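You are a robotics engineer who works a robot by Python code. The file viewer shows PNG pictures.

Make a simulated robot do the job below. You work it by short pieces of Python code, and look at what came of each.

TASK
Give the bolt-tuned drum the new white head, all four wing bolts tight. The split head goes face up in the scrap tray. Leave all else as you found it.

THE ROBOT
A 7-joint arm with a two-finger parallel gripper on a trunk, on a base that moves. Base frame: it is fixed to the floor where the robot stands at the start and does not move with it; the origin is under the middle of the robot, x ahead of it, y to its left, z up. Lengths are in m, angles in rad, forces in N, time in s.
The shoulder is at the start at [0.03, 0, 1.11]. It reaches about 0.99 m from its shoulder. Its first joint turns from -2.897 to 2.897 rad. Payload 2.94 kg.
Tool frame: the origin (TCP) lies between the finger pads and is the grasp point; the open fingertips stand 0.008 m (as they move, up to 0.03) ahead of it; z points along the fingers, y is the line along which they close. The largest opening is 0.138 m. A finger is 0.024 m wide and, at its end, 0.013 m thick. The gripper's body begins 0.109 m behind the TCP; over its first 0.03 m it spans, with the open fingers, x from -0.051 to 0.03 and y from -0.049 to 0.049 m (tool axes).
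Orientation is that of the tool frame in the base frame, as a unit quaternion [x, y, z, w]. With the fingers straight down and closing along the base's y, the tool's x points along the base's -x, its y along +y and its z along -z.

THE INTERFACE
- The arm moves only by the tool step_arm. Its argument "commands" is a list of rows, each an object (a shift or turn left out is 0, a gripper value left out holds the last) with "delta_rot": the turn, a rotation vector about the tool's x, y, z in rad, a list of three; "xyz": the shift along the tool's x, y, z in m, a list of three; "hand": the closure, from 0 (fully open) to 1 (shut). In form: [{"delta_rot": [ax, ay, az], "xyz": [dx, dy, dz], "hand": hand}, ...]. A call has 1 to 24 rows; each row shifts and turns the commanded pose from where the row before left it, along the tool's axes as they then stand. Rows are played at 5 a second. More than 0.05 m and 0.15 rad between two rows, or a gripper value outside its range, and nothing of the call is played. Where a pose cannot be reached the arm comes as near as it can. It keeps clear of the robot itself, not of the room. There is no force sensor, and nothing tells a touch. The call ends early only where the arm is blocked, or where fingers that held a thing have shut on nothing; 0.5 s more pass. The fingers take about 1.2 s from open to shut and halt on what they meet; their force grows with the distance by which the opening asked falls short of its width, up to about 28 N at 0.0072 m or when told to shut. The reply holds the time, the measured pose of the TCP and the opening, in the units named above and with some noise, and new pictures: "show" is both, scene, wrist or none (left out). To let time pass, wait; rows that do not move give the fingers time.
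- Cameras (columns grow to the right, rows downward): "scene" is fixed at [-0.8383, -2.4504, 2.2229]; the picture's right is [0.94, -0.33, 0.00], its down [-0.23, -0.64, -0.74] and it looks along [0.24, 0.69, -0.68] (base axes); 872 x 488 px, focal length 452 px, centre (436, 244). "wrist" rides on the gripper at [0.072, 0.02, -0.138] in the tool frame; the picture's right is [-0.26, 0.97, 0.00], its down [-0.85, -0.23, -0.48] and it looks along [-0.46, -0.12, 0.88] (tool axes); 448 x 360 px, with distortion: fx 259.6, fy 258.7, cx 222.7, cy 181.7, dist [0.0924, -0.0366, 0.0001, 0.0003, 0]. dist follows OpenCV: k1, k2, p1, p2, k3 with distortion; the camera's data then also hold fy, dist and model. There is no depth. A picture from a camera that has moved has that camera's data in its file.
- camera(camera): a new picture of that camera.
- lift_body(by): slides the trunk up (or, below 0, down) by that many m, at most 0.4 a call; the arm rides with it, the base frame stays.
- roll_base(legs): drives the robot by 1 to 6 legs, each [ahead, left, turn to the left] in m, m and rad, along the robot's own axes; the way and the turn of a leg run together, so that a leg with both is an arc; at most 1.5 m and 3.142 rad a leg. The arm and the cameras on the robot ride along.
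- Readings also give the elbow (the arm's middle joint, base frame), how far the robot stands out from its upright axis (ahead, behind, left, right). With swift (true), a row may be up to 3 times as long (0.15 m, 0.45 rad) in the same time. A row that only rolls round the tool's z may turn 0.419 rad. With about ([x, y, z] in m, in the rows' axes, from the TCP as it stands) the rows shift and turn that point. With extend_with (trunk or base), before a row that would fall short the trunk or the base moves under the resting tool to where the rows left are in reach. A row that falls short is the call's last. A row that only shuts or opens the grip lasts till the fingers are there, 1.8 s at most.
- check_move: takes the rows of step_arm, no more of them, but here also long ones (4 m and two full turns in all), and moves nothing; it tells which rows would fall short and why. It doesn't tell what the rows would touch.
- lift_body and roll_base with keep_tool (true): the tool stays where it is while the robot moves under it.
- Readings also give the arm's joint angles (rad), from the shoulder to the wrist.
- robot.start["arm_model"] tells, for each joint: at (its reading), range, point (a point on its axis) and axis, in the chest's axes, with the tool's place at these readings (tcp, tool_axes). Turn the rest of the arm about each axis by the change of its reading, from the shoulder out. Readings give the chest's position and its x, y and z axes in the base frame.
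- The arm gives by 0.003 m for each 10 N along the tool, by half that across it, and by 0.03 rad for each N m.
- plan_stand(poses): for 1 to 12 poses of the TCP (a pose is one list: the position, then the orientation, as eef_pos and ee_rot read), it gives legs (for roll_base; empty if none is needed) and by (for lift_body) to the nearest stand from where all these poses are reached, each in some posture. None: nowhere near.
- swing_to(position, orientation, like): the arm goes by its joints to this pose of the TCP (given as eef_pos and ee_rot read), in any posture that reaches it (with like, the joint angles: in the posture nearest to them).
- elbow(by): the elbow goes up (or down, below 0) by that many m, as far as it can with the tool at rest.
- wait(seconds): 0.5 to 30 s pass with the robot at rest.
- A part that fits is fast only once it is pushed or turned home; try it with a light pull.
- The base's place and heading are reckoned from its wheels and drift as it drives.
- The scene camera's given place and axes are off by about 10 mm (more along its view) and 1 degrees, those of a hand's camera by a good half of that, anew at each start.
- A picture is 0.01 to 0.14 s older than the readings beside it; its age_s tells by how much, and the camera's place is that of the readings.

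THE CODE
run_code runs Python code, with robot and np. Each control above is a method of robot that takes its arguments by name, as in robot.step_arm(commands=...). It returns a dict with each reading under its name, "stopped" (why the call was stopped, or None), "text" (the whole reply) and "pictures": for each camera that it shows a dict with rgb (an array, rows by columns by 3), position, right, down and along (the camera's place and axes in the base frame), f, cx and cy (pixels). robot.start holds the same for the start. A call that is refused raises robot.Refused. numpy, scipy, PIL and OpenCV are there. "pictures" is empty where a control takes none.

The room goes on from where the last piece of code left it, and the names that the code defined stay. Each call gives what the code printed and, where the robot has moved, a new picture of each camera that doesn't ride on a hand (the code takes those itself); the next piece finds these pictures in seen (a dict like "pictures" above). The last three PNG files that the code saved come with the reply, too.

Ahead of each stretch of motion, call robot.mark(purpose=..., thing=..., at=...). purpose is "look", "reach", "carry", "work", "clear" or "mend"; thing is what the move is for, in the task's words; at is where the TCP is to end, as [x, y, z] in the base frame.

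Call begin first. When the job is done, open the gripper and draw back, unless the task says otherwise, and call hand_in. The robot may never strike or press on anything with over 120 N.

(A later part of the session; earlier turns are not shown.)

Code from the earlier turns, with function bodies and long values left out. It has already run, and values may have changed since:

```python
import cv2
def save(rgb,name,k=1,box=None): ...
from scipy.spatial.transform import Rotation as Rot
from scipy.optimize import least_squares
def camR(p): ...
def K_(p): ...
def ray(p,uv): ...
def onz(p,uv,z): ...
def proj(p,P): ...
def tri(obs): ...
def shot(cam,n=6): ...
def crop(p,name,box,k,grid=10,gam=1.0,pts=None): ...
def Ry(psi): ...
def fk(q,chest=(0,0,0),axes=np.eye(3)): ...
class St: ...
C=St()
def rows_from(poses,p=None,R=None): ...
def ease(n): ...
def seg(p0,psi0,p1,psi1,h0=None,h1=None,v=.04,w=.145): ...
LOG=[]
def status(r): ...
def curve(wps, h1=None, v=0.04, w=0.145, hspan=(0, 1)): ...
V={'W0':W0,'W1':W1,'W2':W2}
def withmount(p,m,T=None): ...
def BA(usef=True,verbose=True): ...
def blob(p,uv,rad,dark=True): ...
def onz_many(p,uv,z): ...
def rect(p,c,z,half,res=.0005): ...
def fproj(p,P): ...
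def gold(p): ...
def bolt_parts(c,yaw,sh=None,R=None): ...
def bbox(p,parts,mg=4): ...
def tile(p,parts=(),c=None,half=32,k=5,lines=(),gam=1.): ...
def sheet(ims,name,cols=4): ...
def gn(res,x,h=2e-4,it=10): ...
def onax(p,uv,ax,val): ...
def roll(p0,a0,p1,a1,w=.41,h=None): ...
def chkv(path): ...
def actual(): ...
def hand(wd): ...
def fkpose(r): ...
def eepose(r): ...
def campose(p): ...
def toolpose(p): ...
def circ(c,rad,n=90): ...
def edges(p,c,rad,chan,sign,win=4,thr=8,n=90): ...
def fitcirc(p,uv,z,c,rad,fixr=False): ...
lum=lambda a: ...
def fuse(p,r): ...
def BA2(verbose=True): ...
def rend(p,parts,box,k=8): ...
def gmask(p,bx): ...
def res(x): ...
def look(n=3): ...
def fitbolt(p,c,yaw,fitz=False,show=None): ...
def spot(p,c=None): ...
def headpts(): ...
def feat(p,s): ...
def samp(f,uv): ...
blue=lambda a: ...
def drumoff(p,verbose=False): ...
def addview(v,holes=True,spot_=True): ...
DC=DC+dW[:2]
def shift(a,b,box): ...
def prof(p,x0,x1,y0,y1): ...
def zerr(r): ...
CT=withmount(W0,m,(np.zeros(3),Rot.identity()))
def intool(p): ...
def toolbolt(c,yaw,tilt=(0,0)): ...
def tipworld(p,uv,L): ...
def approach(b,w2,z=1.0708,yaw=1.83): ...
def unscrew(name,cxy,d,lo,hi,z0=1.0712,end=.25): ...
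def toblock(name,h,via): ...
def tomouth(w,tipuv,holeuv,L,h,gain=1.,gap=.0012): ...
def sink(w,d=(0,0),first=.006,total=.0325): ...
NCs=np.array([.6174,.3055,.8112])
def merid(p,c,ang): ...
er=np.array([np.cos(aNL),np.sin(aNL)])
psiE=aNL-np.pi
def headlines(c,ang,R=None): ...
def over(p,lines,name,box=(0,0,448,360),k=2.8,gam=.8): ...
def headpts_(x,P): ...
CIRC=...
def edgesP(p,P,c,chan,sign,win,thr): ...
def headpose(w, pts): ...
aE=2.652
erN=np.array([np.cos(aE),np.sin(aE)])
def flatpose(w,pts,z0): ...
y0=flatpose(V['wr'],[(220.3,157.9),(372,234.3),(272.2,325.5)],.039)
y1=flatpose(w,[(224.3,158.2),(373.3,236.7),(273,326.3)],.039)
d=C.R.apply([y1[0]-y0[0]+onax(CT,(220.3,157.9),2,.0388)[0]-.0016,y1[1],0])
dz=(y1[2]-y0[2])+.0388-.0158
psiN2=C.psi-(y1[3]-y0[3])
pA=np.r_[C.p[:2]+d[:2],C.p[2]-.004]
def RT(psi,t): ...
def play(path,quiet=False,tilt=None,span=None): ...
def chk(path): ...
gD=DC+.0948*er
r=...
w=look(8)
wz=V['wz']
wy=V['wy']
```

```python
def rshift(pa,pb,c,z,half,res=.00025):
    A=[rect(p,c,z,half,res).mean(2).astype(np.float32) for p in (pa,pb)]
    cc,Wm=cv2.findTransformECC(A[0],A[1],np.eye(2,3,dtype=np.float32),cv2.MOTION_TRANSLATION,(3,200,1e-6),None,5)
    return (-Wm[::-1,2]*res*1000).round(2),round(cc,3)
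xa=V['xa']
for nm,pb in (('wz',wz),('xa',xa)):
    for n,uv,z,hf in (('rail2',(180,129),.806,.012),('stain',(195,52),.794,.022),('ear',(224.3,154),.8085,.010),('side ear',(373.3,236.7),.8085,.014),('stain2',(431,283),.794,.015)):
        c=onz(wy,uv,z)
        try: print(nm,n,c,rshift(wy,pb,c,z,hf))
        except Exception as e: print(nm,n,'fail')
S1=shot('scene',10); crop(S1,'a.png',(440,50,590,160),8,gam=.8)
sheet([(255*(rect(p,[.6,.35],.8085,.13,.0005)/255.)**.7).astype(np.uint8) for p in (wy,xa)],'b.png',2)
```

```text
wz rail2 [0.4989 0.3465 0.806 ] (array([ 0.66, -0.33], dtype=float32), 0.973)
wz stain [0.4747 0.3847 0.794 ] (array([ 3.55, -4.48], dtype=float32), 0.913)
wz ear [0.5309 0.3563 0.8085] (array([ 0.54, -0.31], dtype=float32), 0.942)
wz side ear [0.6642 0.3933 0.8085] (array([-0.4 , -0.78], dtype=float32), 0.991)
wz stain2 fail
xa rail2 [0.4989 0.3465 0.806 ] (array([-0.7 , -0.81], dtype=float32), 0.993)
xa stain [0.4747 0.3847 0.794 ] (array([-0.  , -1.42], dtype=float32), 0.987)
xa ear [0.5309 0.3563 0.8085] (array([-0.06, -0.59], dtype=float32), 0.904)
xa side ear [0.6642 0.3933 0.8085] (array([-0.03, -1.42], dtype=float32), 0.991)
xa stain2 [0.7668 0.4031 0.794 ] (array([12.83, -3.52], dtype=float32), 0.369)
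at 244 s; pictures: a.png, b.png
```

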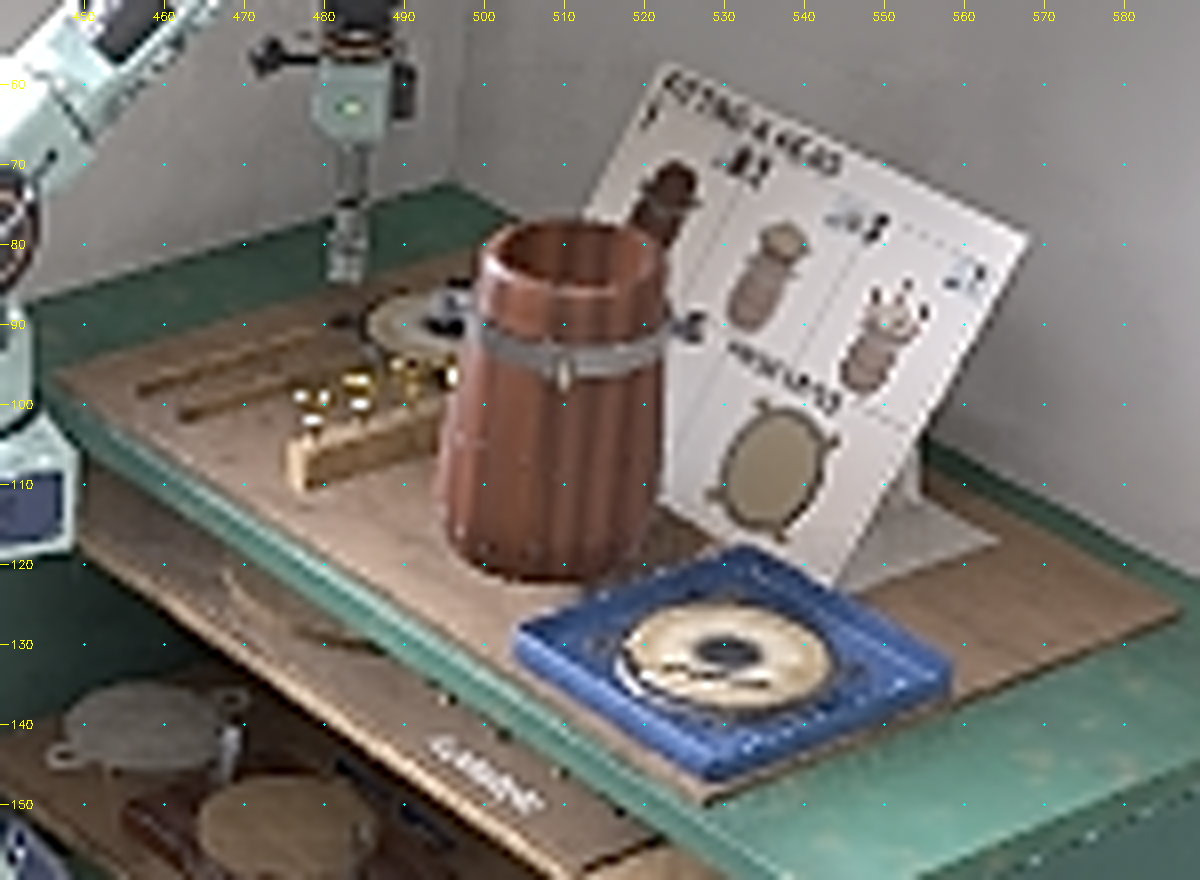

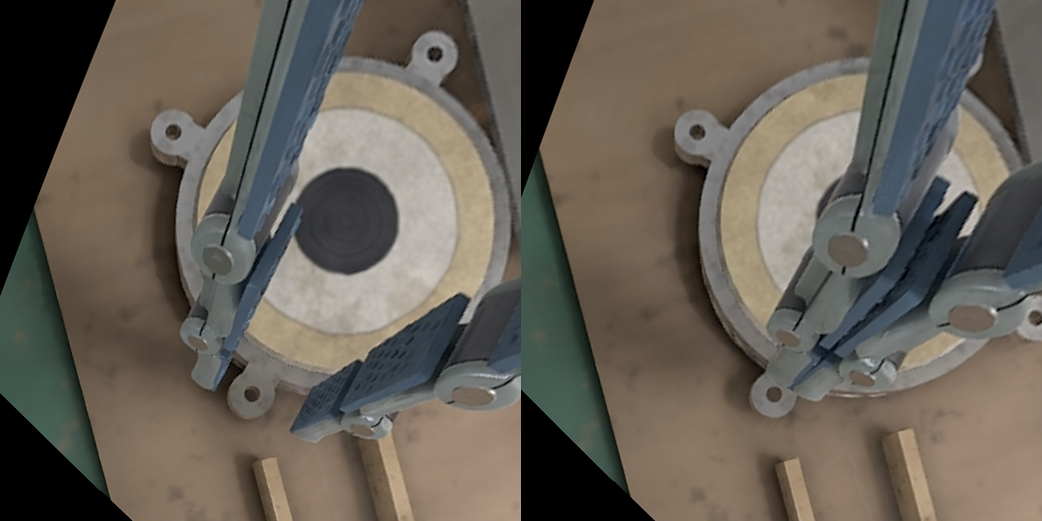

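```python
eh=np.array([.5334,.3537]); gN=eh-erN*.0017
robot.mark(purpose='mend',thing='new white head',at=[gN[0],gN[1],.825])
pA=np.r_[gN+[-.0008,.0004],.845]
r=play([(C.p,C.psi,hand(.04))]+seg(C.p,C.psi,pA,C.psi,v=.012)[:-1]+[(pA,C.psi,None)]+seg(pA,C.psi,np.r_[pA[:2],.8255],C.psi,v=.008),tilt=(0,0),span=4)
w=look(8); V['xb']=w
crop(w,'b.png',(180,130,265,200),12,grid=5,gam=.7,pts=[(219.6,171.3)])
crop(w,'a.png',(190,140,420,360),4.5,grid=10,gam=.7)
```

```text
t 246.6 pos [0.5354 0.3534 0.8255] err mm [1.3 0.1 0. ] rot err [-0.002 -0.001  0.001] psi -0.500 grip 0.0401 q [-0.27  1.07  0.61  1.25 -0.64  1.02  1.47] stopped None
  fused [0.5346 0.3532 0.8253] off mm [ 0.5 -0.1 -0.2] rot [-0.0029 -0.0012  0.0006]
at 247 s; pictures: scene, b.png, a.png
```

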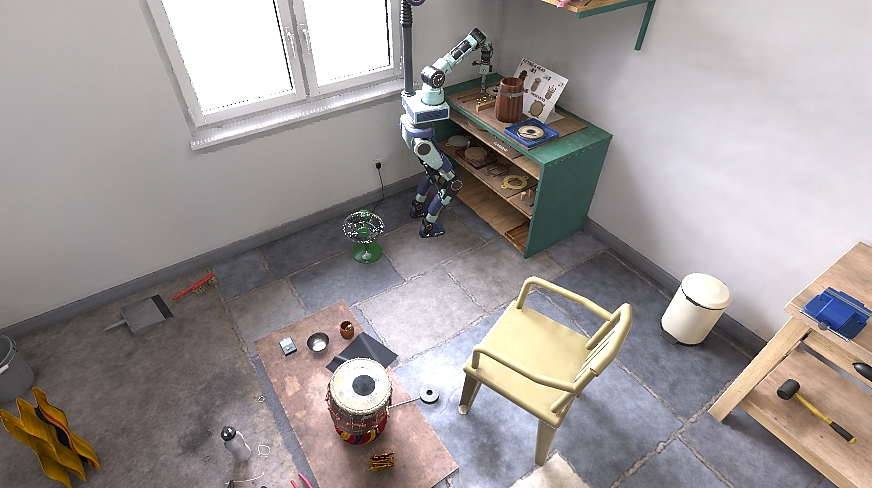

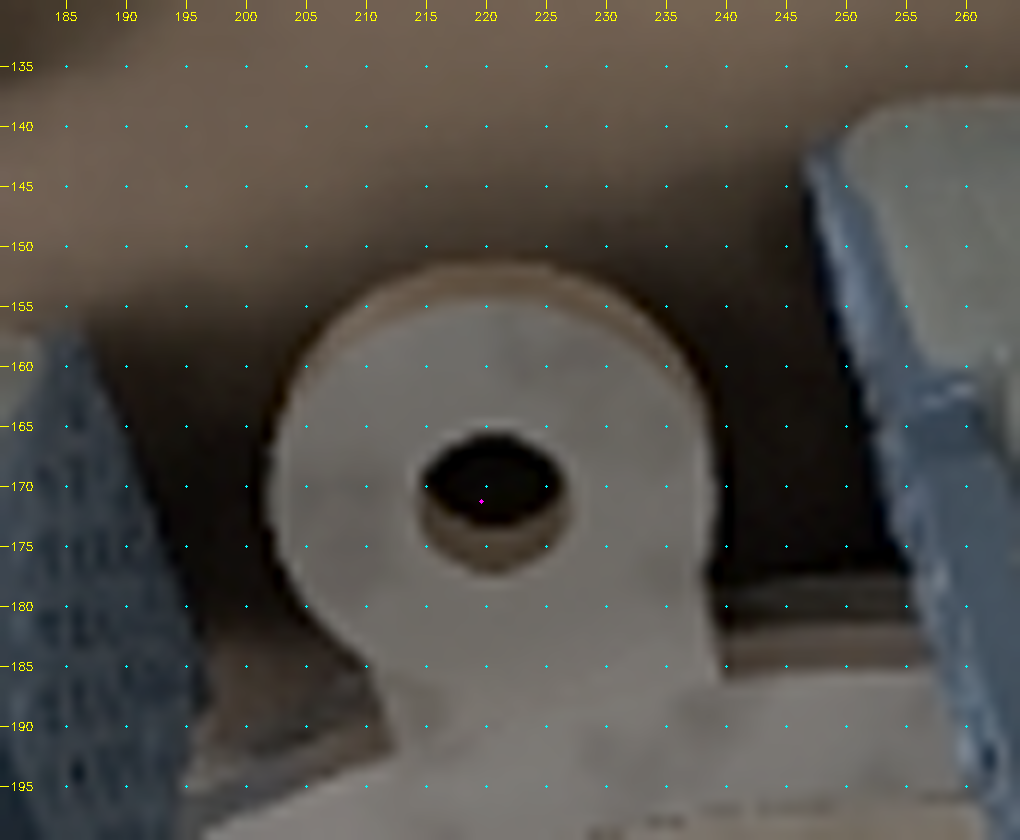

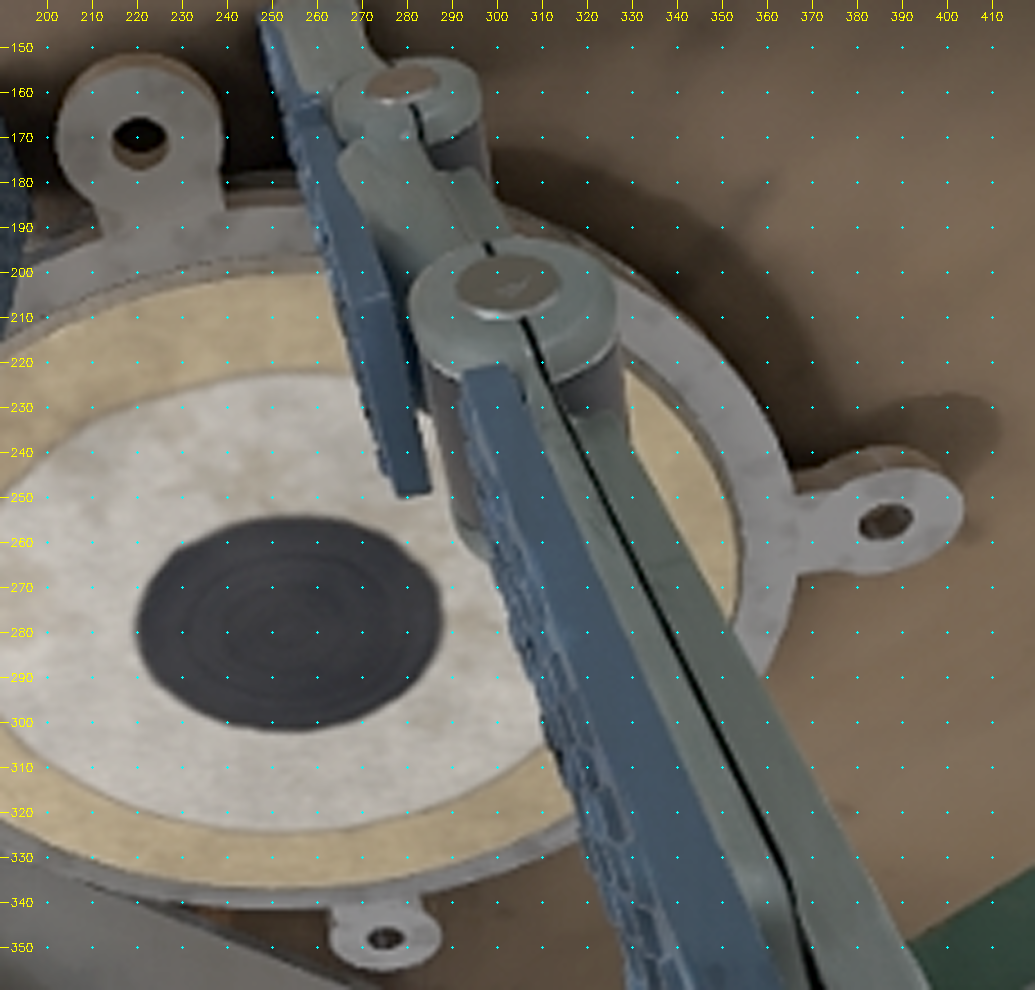

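```python
y1=flatpose(w,[(220.6,171.4),(386.5,255.4),(275.3,348.1)],.017)
r=play([(C.p,C.psi,1.),(C.p,C.psi,None)])
xc=look(6); V['xc']=xc
r=play(seg(C.p,C.psi,C.p+[0,0,.005],C.psi,v=.002))
w=look(6); V['xd']=w
for n,bx in (('ear',(212,160,230,183)),('spot',(215,258,265,308)),('far ear',(260,334,292,360)),('side ear',(375,240,410,270)),('rail',(150,115,185,150))): print(n,shift(V['xb'],xc,bx),shift(xc,w,bx))
crop(xc,'a.png',(130,110,420,360),4,grid=10,gam=.7); crop(w,'b.png',(130,110,420,360),4,grid=10,gam=.7)
```

```text
ear mm [ 0.9  0.2 19.4] yaw -0.0002 [[0.2, -0.9], [-1.2, -1.2], [0.0, -1.0]]
t 247.5 pos [0.5344 0.3541 0.8259] err mm [0.3 0.8 0.4] rot err [-0.002 -0.001  0.001] psi -0.500 grip 0.0205 q [-0.27  1.07  0.61  1.25 -0.64  1.02  1.48] stopped None
  fused [0.534  0.3535 0.8259] off mm [-0.1  0.2  0.4] rot [-0.003  -0.0016 -0.    ]
t 248.6 pos [0.5348 0.3533 0.8304] err mm [ 0.7 -0.  -0.1] rot err [-0.001  0.002 -0.001] psi -0.500 grip 0.0205 q [-0.27  1.06  0.62  1.25 -0.63  1.02  1.47] stopped None
  fused [0.5344 0.3536 0.8302] off mm [ 0.3  0.3 -0.3] rot [-0.0005  0.0025 -0.0002]
ear (array([-0.34, -0.21], dtype=float32), 0.945) (array([0.02, 0.03], dtype=float32), 0.998)
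spot (array([ 0.05, -0.38], dtype=float32), 0.994) (array([ 0.13, -2.04], dtype=float32), 0.998)
far ear (array([ 0.26, -0.39], dtype=float32), 0.955) (array([-0.84, -3.88], dtype=float32), 0.995)
side ear (array([-0.21, -0.59], dtype=float32), 0.991) (array([-1.5 , -1.63], dtype=float32), 0.991)
rail (array([ 0.13, -0.23], dtype=float32), 0.995) (array([ 1.47, -1.88], dtype=float32), 0.988)
at 249 s; pictures: scene, a.png, b.png
```

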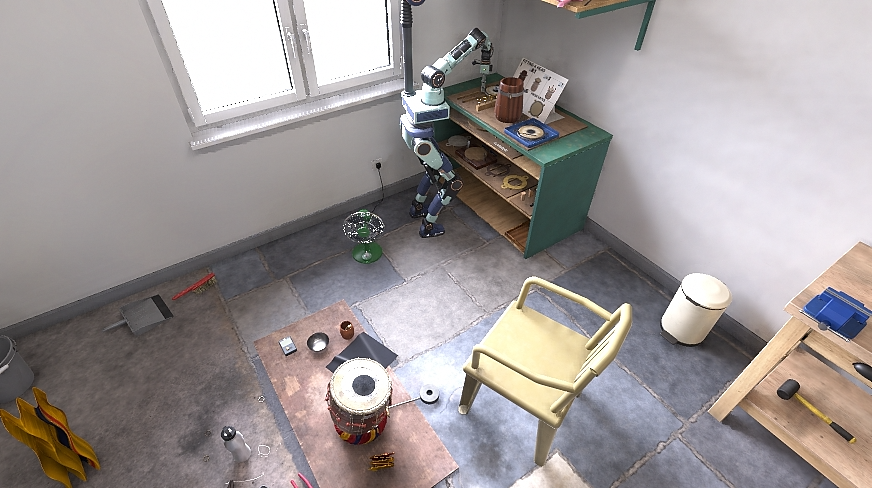

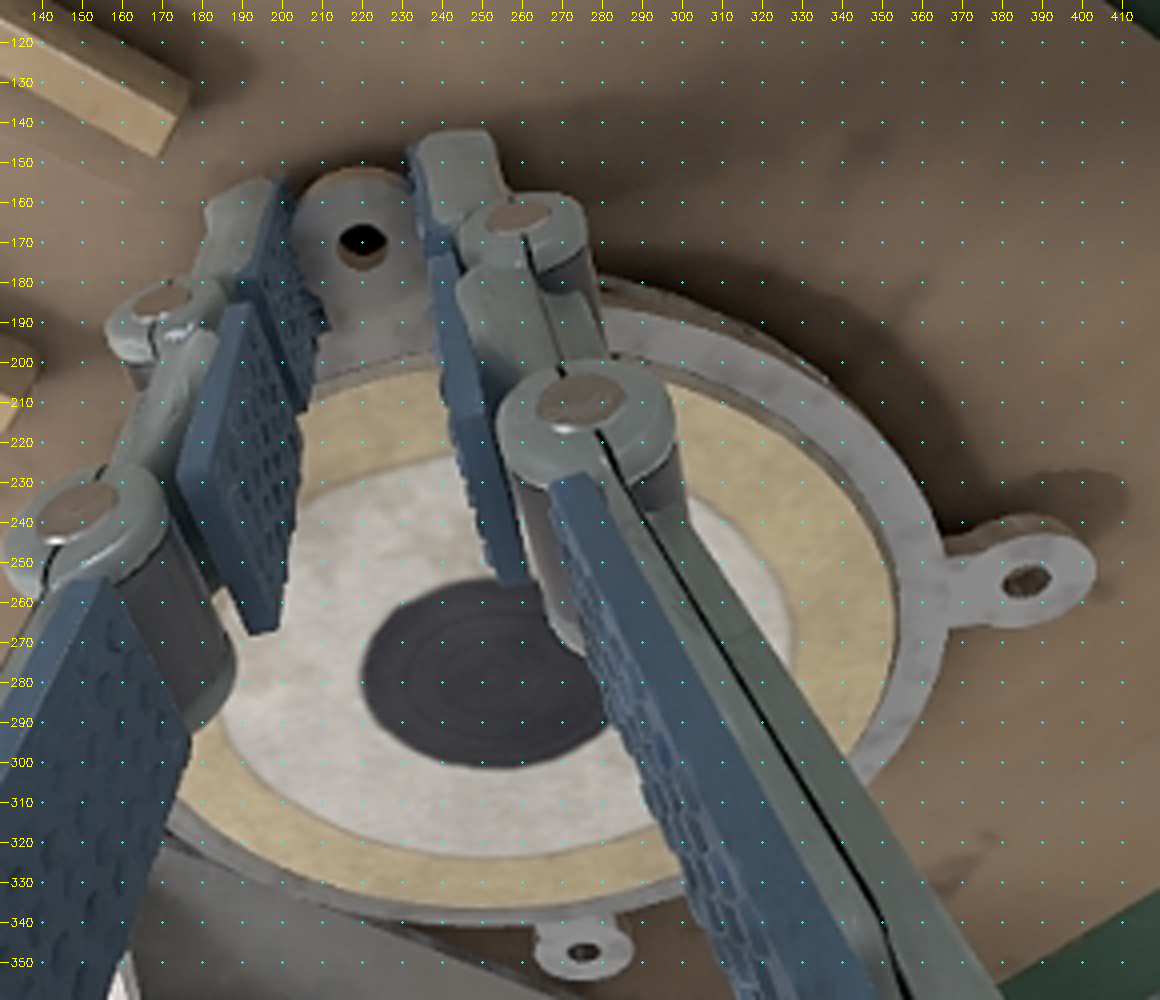

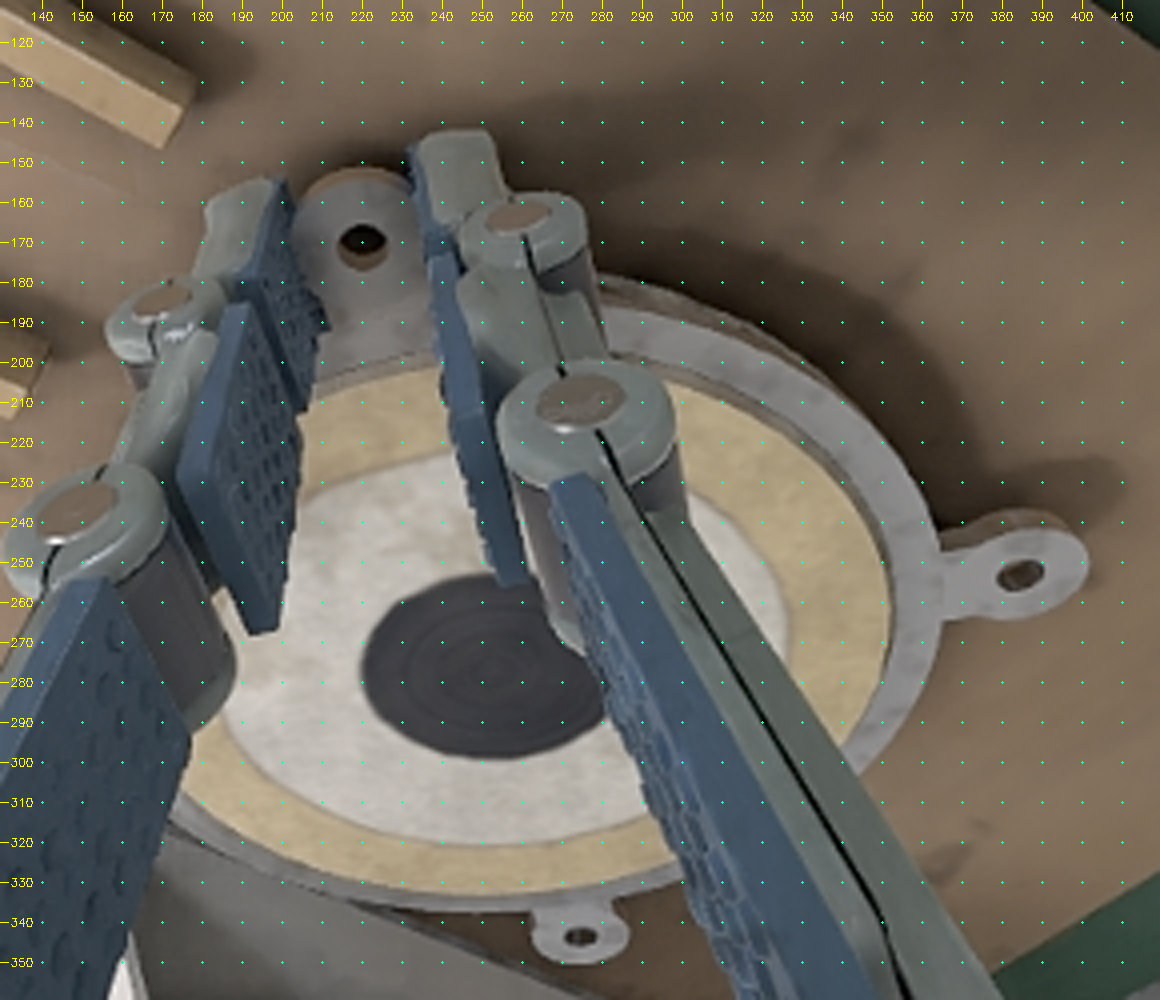

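```python
def earpts(w,prev):
    return [prev[0],blob(w,prev[1],6),blob(w,prev[2],4.2)]
w_prev=w
r=play(seg(C.p,C.psi,C.p+[0,0,.008],C.psi,v=.0025))
w=look(6); V['xe']=w
for n,bx in (('ear',(212,160,230,183)),('spot',(215,258,265,308)),('far ear',(255,322,292,360)),('side ear',(370,235,410,270)),('rail',(150,115,185,150))): print(n,shift(w_prev,w,bx))
crop(w,'b.png',(130,110,420,360),4,grid=10,gam=.7)
```

```text
t 249.9 pos [0.5331 0.3535 0.8389] err mm [-1.   0.2  0.4] rot err [-0.    -0.002  0.001] psi -0.500 grip 0.0205 q [-0.27  1.05  0.62  1.25 -0.62  1.03  1.47] stopped None
  fused [0.5334 0.3541 0.8393] off mm [-0.7  0.8  0.8] rot [-0.0004 -0.0014  0.0002]
ear (array([-0.08,  0.8 ], dtype=float32), 0.927)
spot (array([ 0.13, -6.53], dtype=float32), 0.991)
far ear (array([ -2.21, -11.48], dtype=float32), 0.929)
side ear None
rail (array([ 1.03, -3.7 ], dtype=float32), 0.993)
at 250 s; pictures: scene, b.png
```

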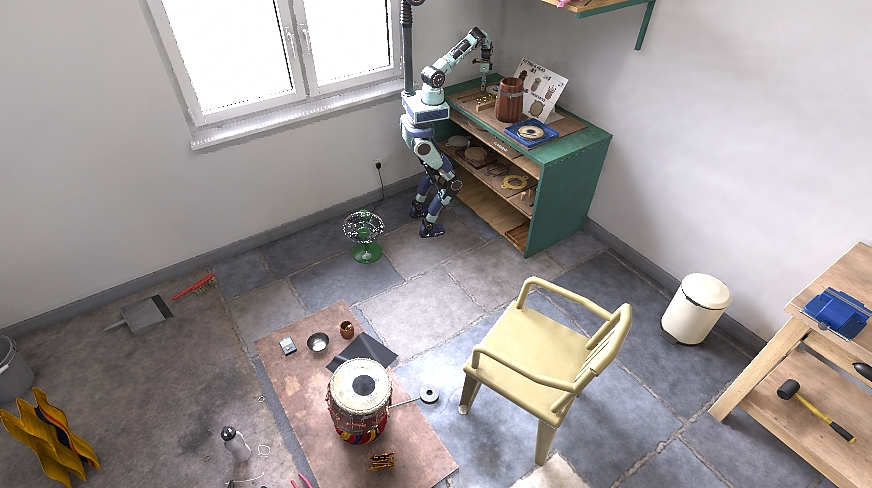

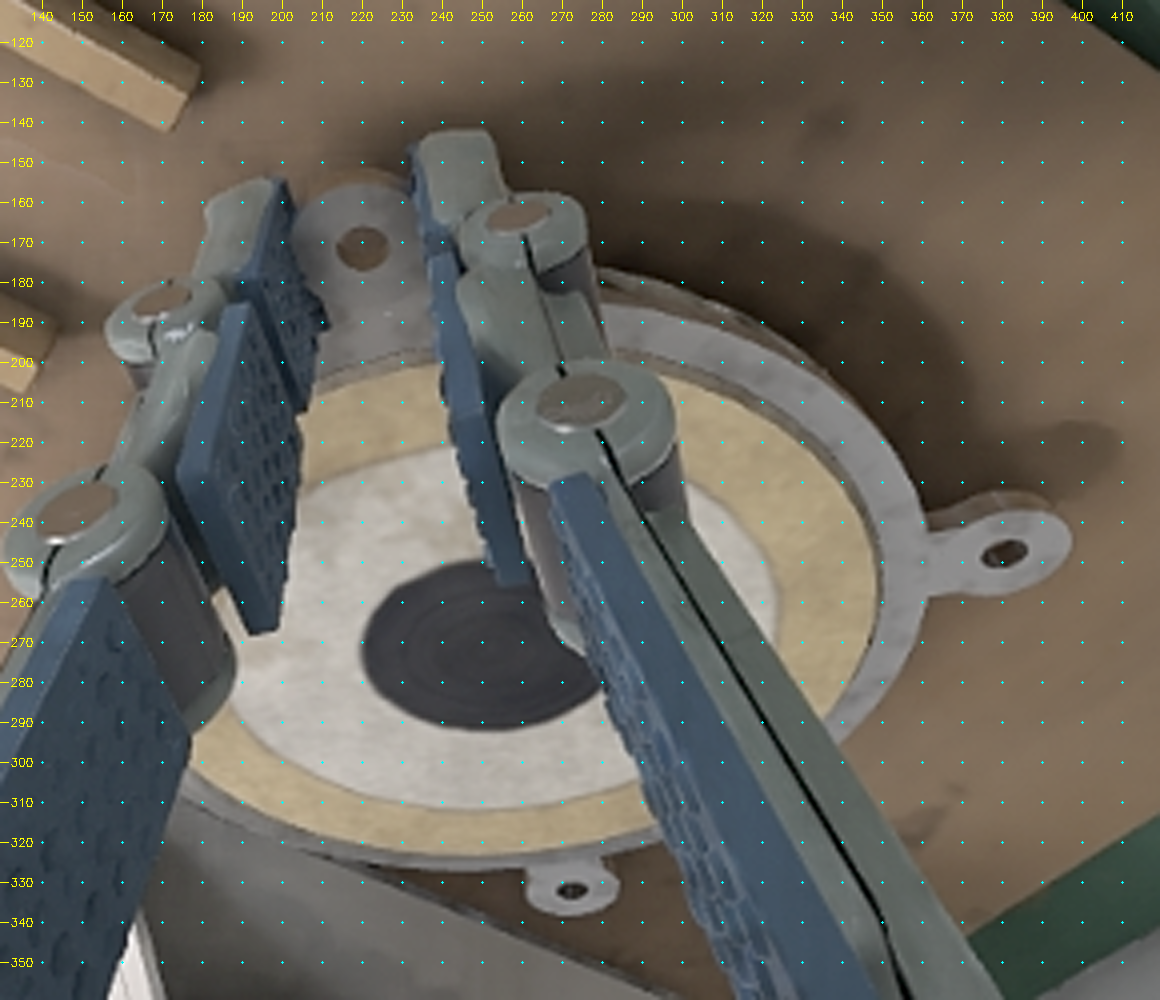

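```python
pA=C.p-[0,0,.013]
pB=np.r_[pA[:2]-erN*.0012,.8220]
r=play(seg(C.p,C.psi,pA,C.psi,v=.005)+[(pA,C.psi,hand(.032))]+seg(pA,C.psi,pB,C.psi,v=.002))
w=look(8); V['xf']=w
crop(w,'b.png',(180,130,265,200),12,grid=5,gam=.7,pts=[(219.6,171.3)])
crop(w,'a.png',(190,140,420,360),4.5,grid=10,gam=.7)
crop(V['ws'],'c.png',(190,140,420,360),4.5,grid=10,gam=.7)
```

```text
t 251.9 pos [0.5365 0.3526 0.8219] err mm [ 1.3 -0.1 -0.1] rot err [-0.003 -0.003  0.003] psi -0.500 grip 0.0319 q [-0.28  1.07  0.6   1.24 -0.63  1.01  1.47] stopped None
  fused [0.5356 0.3528 0.8225] off mm [0.4 0.1 0.5] rot [-0.0028 -0.0027  0.0023]
at 252 s; pictures: scene, b.png, a.png, c.png
```

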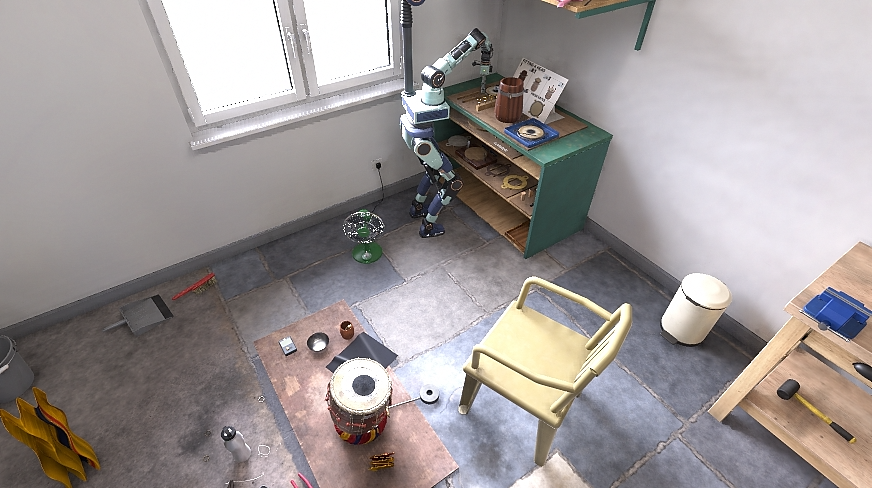

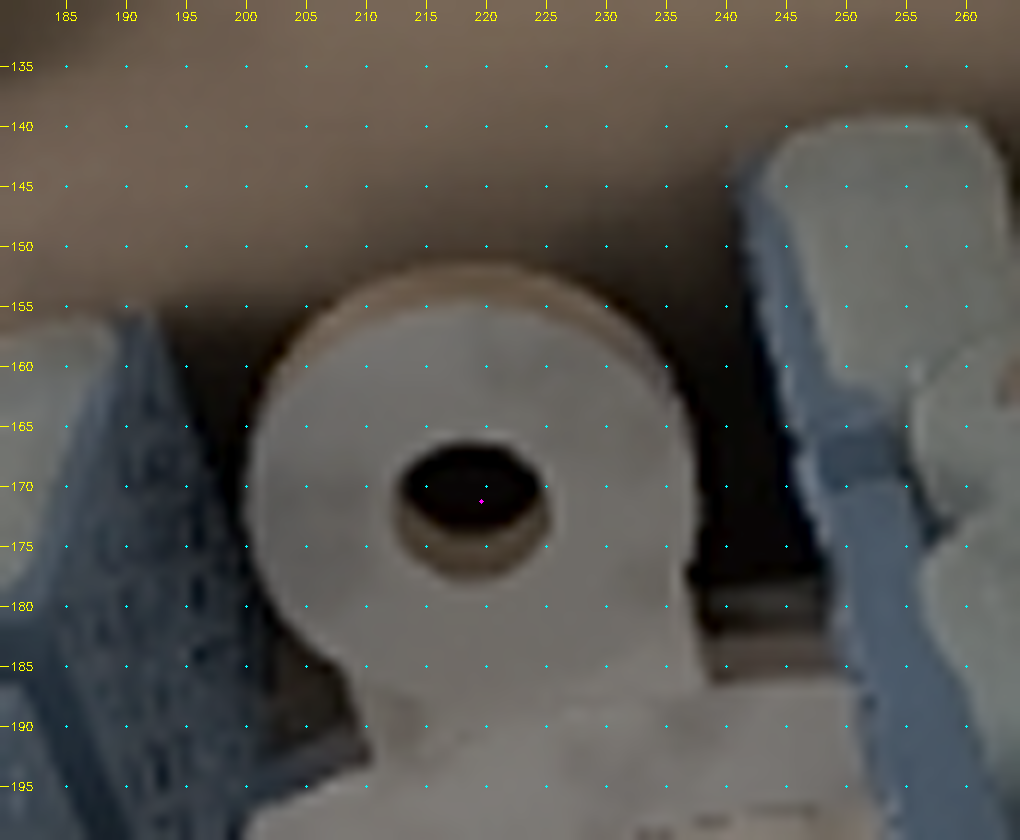

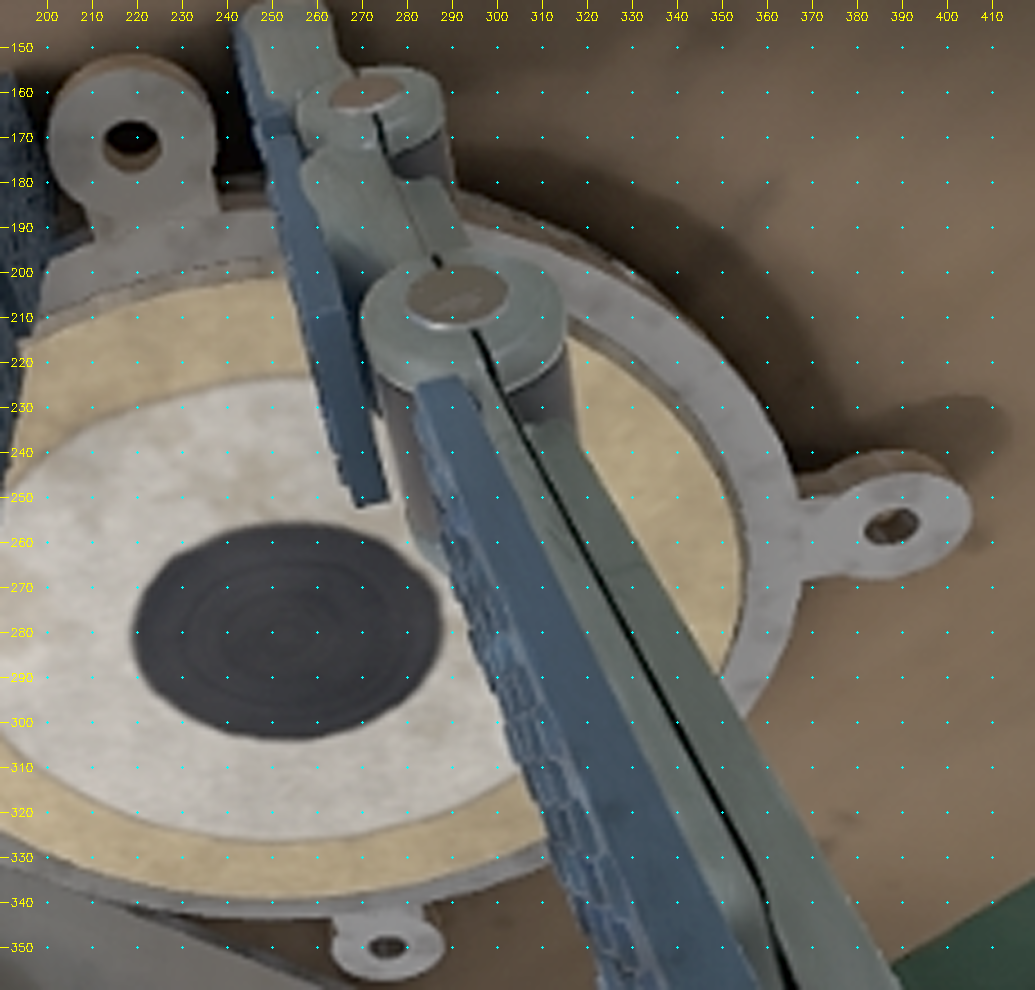

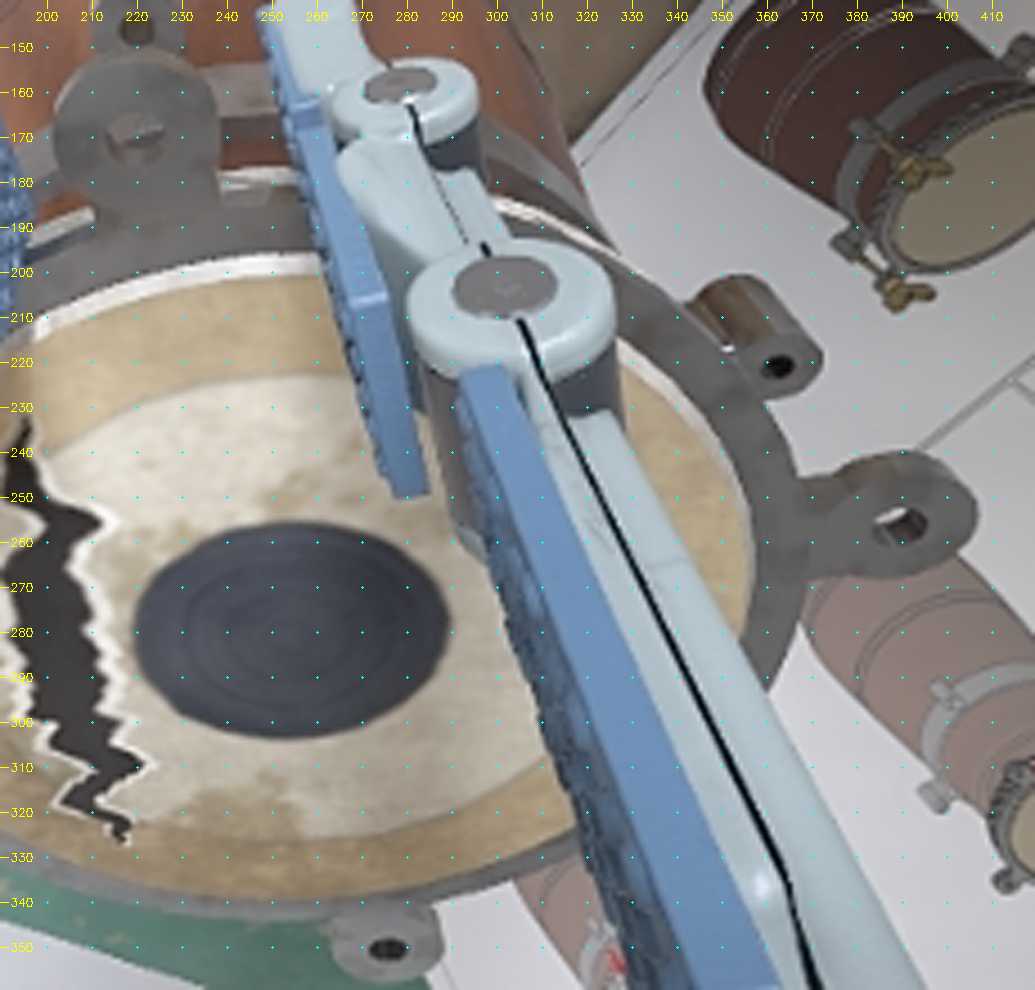

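```python
y0=flatpose(V['ws'],[(219.8,170.3),(389.7,255.5),(275.8,350.2)],.015)
y1=flatpose(w,[(218.8,172.0),(387.7,256.4),(275.8,349.8)],.015)
w_prev=w
r=play(seg(C.p,C.psi,C.p+C.R.apply([-.0008,-.0004,.0022]),C.psi,v=.002))
w=look(8); V['xg']=w
sh={n:shift(w_prev,w,bx)[0] for n,bx in (('ear',(208,160,230,183)),('far',(260,334,292,360)),('side',(375,240,410,270)),('rail',(150,115,185,150)),('fingL',(180,160,200,215)),('fingR',(240,138,285,175)))}; print(sh)
y2=flatpose(w,[np.array((218.8,172.0))+sh['ear'],np.array((387.7,256.4))+sh['side'],np.array((275.8,349.8))+sh['far']],.015)
```

```text
ear mm [ 3.   0.3 16.1] yaw -0.0013 [[0.1, -0.3], [-1.6, -0.2], [0.0, -0.7]]
ear mm [ 1.5 -0.8 17.3] yaw -0.0057 [[0.1, -0.5], [-1.6, -1.2], [-0.2, -0.8]]
t 252.7 pos [0.5367 0.3523 0.8218] err mm [1.  0.3 2. ] rot err [-0.    -0.002  0.003] psi -0.500 grip 0.0319 q [-0.28  1.08  0.6   1.24 -0.63  1.01  1.46] stopped None
  fused [0.5359 0.3525 0.8218] off mm [0.2 0.5 2. ] rot [-0.0008 -0.0012  0.0023]
{'ear': array([ 0.35, -0.38], dtype=float32), 'far': array([0.52, 1.23], dtype=float32), 'side': array([1.66, 0.38], dtype=float32), 'rail': array([-0.17, -0.65], dtype=float32), 'fingL': array([-0.01,  0.08], dtype=float32), 'fingR': array([0.11, 0.02], dtype=float32)}
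ear mm [ 2.5 -0.3 15.8] yaw -0.0052 [[0.1, -0.4], [-1.3, -0.9], [-0.1, -0.8]]
at 253 s; pictures: scene
```

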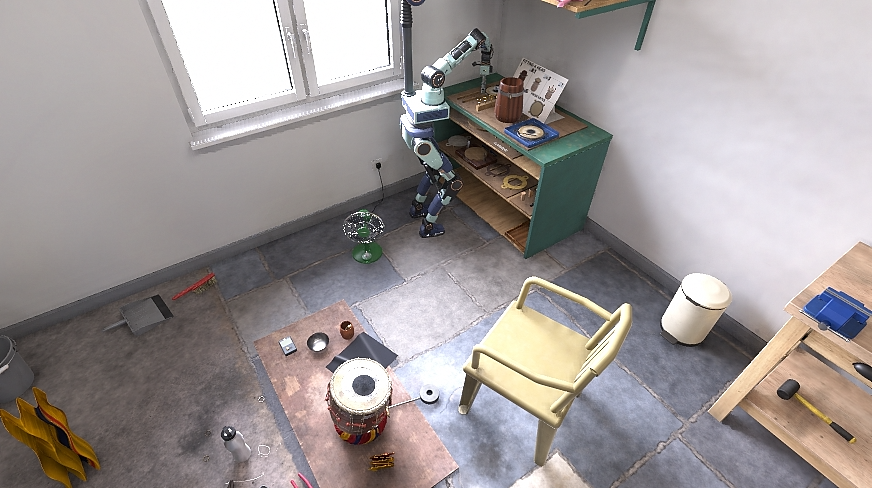

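```python
pA=C.p+C.R.apply([-.0004,0,-.0008])
r=play([(pA,C.psi,None),(pA,C.psi,1.),(pA,C.psi,None)])
xh=look(6); V['xh']=xh
r=play(seg(C.p,C.psi,C.p+[0,0,.014],C.psi,v=.003))
w=look(6); V['xi']=w
BX=(('ear',(205,149,232,160)),('spot',(215,258,265,308)),('far',(255,328,292,360)),('side',(370,236,410,272)),('rail',(150,115,185,150)))
for n,bx in BX: print(n,shift(V['xg'],xh,bx),shift(xh,w,bx))
crop(xh,'a.png',(130,110,420,360),4,grid=10,gam=.7); crop(w,'b.png',(130,110,420,360),4,grid=10,gam=.7)
```

```text
t 253.8 pos [0.5352 0.3524 0.8211] err mm [-0.8  0.6  0.5] rot err [-0.    -0.002  0.003] psi -0.500 grip 0.0202 q [-0.28  1.08  0.6   1.25 -0.63  1.01  1.46] stopped None
  fused [0.5349 0.3525 0.821 ] off mm [-1.1  0.7  0.4] rot [-0.0006 -0.0006  0.0029]
t 255.8 pos [0.5361 0.3532 0.8352] err mm [0.1 1.4 0.6] rot err [-0.001 -0.01   0.001] psi -0.500 grip 0.0202 q [-0.26  1.06  0.63  1.25 -0.65  1.03  1.48] stopped None
  fused [0.5353 0.353  0.8349] off mm [-0.7  1.2  0.3] rot [-0.0014 -0.0085  0.0014]
ear (array([0.61, 1.05], dtype=float32), 0.968) (array([-0.25,  0.2 ], dtype=float32), 0.874)
spot (array([0.42, 1.35], dtype=float32), 0.985) (array([ 0.07, -0.67], dtype=float32), 0.999)
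far (array([0.19, 1.29], dtype=float32), 0.994) (array([-0.62, -1.29], dtype=float32), 0.925)
side (array([0.51, 1.38], dtype=float32), 0.989) (array([-0.5 , -0.47], dtype=float32), 0.947)
rail (array([0.29, 0.3 ], dtype=float32), 0.99) (array([ 2.83, -7.35], dtype=float32), 0.989)
at 256 s; pictures: scene, a.png, b.png
```

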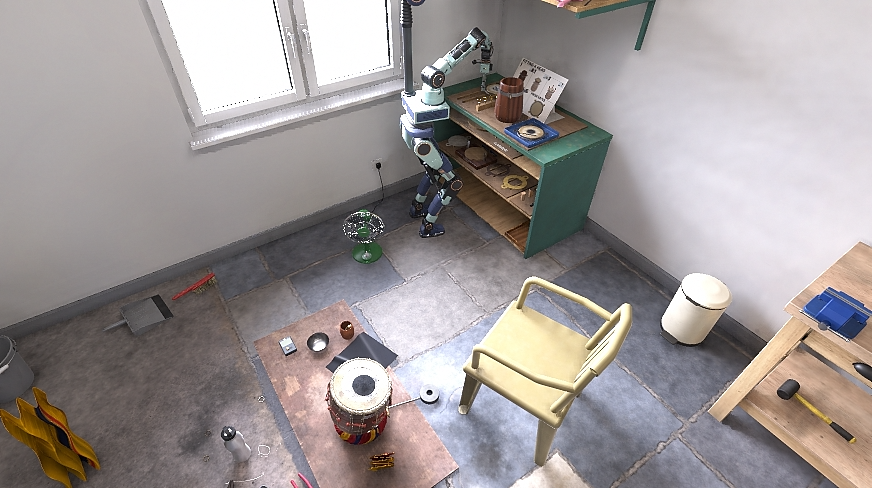

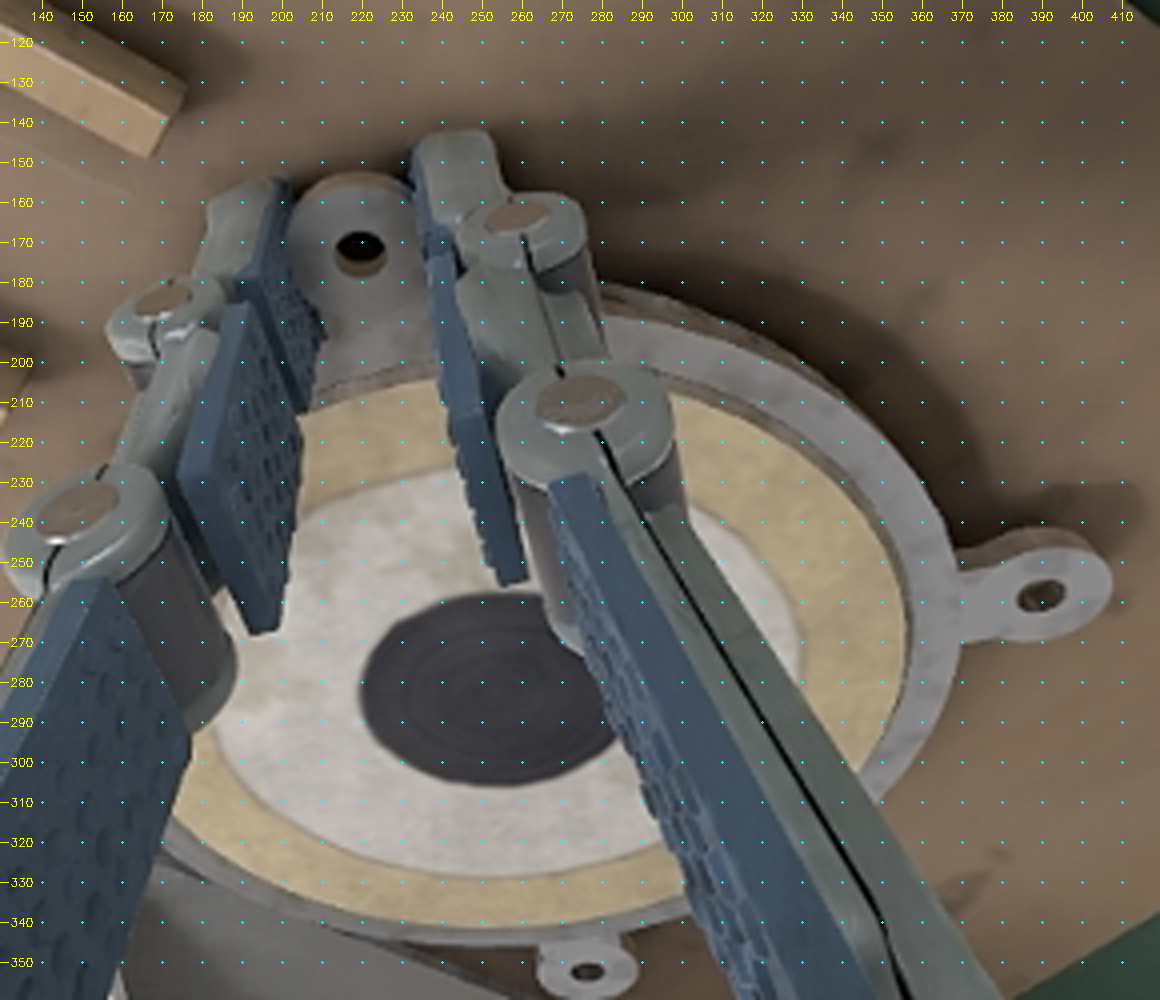

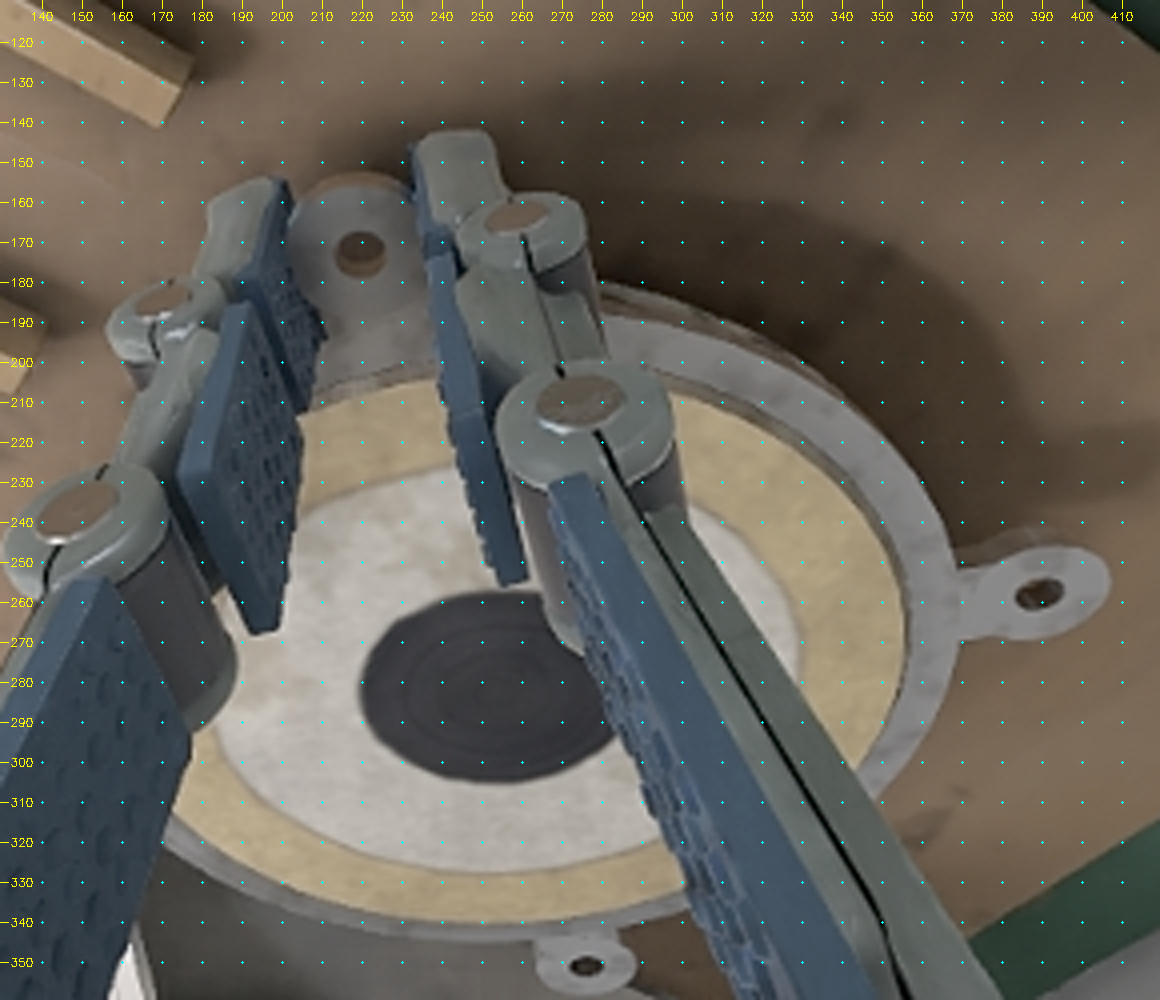

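```python
_ease=ease
def ease_soft(n):
    if n<9: return _ease(n)
    v=np.ones(n); v[:4]=[.2,.42,.65,.85]; v[-4:]=[.85,.65,.42,.2]; return np.cumsum(v)/v.sum()
robot.mark(purpose='carry',thing='new white head',at=[gD[0],gD[1],1.046])
ease=ease_soft
r=play(seg(C.p,C.psi,C.p+[-.005,.003,.03],C.psi,v=.008))
w=look(4); sp=shift(V['xi'],w,(215,258,265,308)); print(sp)
if not r['stopped'] and abs(sp[0][1])<1:
    pa=curve([([.505,.352,.98],-.505),([.47,.31,1.095],-.51),([.452,.2,1.11],-.52),([gD[0],gD[1]+.02,1.105],psiE),([gD[0],gD[1],1.075],psiE)],v=.027)
    chk(pa); print(len(pa)); r=play(pa)
    w=look(8); V['xj']=w; print(shift(V['xi'],w,(215,258,265,308)))
ease=_ease
crop(w,'b.png',(130,110,420,360),4,grid=10,gam=.7)
```

```text
t 257.1 pos [0.5322 0.3556 0.8649] err mm [1.2 0.8 0.3] rot err [-0.004 -0.001  0.001] psi -0.500 grip 0.0202 q [-0.26  1.01  0.65  1.25 -0.62  1.08  1.47] stopped None
  fused [0.531  0.3557 0.8642] off mm [ 0.   0.9 -0.4] rot [-0.0056  0.      0.0009]
(array([ 0.  , -0.06], dtype=float32), 1.0)
Traceback (most recent call last):
  File "code78", line 12, in <module>
    chk(pa); print(len(pa)); r=play(pa)
    ~~~^^^^
  File "code69", line 19, in chk
    print(robot.check_move(commands=rows_from([(P,RT(a,C.tilt),h) for P,a,h in path]))['text'])
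          ~~~~~~~~~~~~~~~~^^^^^^^^^^^^^^^^^^^^^^^^^^^^^^^^^^^^^^^^^^^^^^^^^^^^^^^^^^^^
Refused: the rows must be a list of 1 to 24 entries
at 257 s; pictures: scene
```

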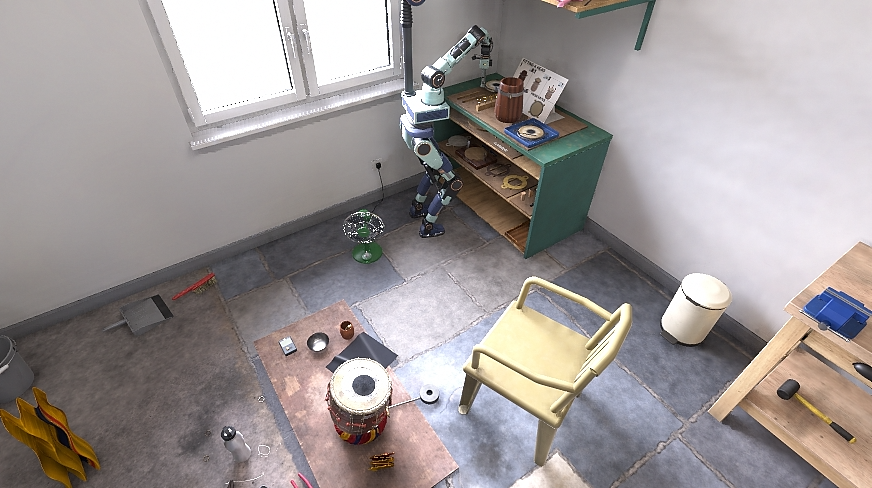

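```python
ease=ease_soft
for v_ in (.027,.029,.031,.033):
    pa=curve([([.505,.352,.97],-.505),([.472,.305,1.07],-.51),([.453,.2,1.102],-.52),([gD[0],gD[1]+.03,1.095],psiE),([gD[0],gD[1],1.075],psiE)],v=v_)
    if len(pa)<=24: break
ease=_ease
chk(pa); print(len(pa),v_); r=play(pa)
w=look(8); V['xj']=w; print(shift(V['xi'],w,(215,258,265,308)))
crop(w,'b.png',(130,110,420,360),4,grid=10,gam=.7)
```

```text
every row is in reach
24 0.027
t 262.2 pos [0.4509 0.0062 1.0748] err mm [-1.1  1.1 -0.2] rot err [-0.011 -0.003  0.002] psi -0.530 grip 0.0202 q [ 0.65  0.2   0.76  1.84 -0.16  1.15  0.69] stopped None
  fused [0.4513 0.0064 1.0751] off mm [-0.7  1.3  0.1] rot [-0.0107 -0.0028  0.0038]
(array([0.17, 0.03], dtype=float32), 0.991)
at 262 s; pictures: scene, b.png
```

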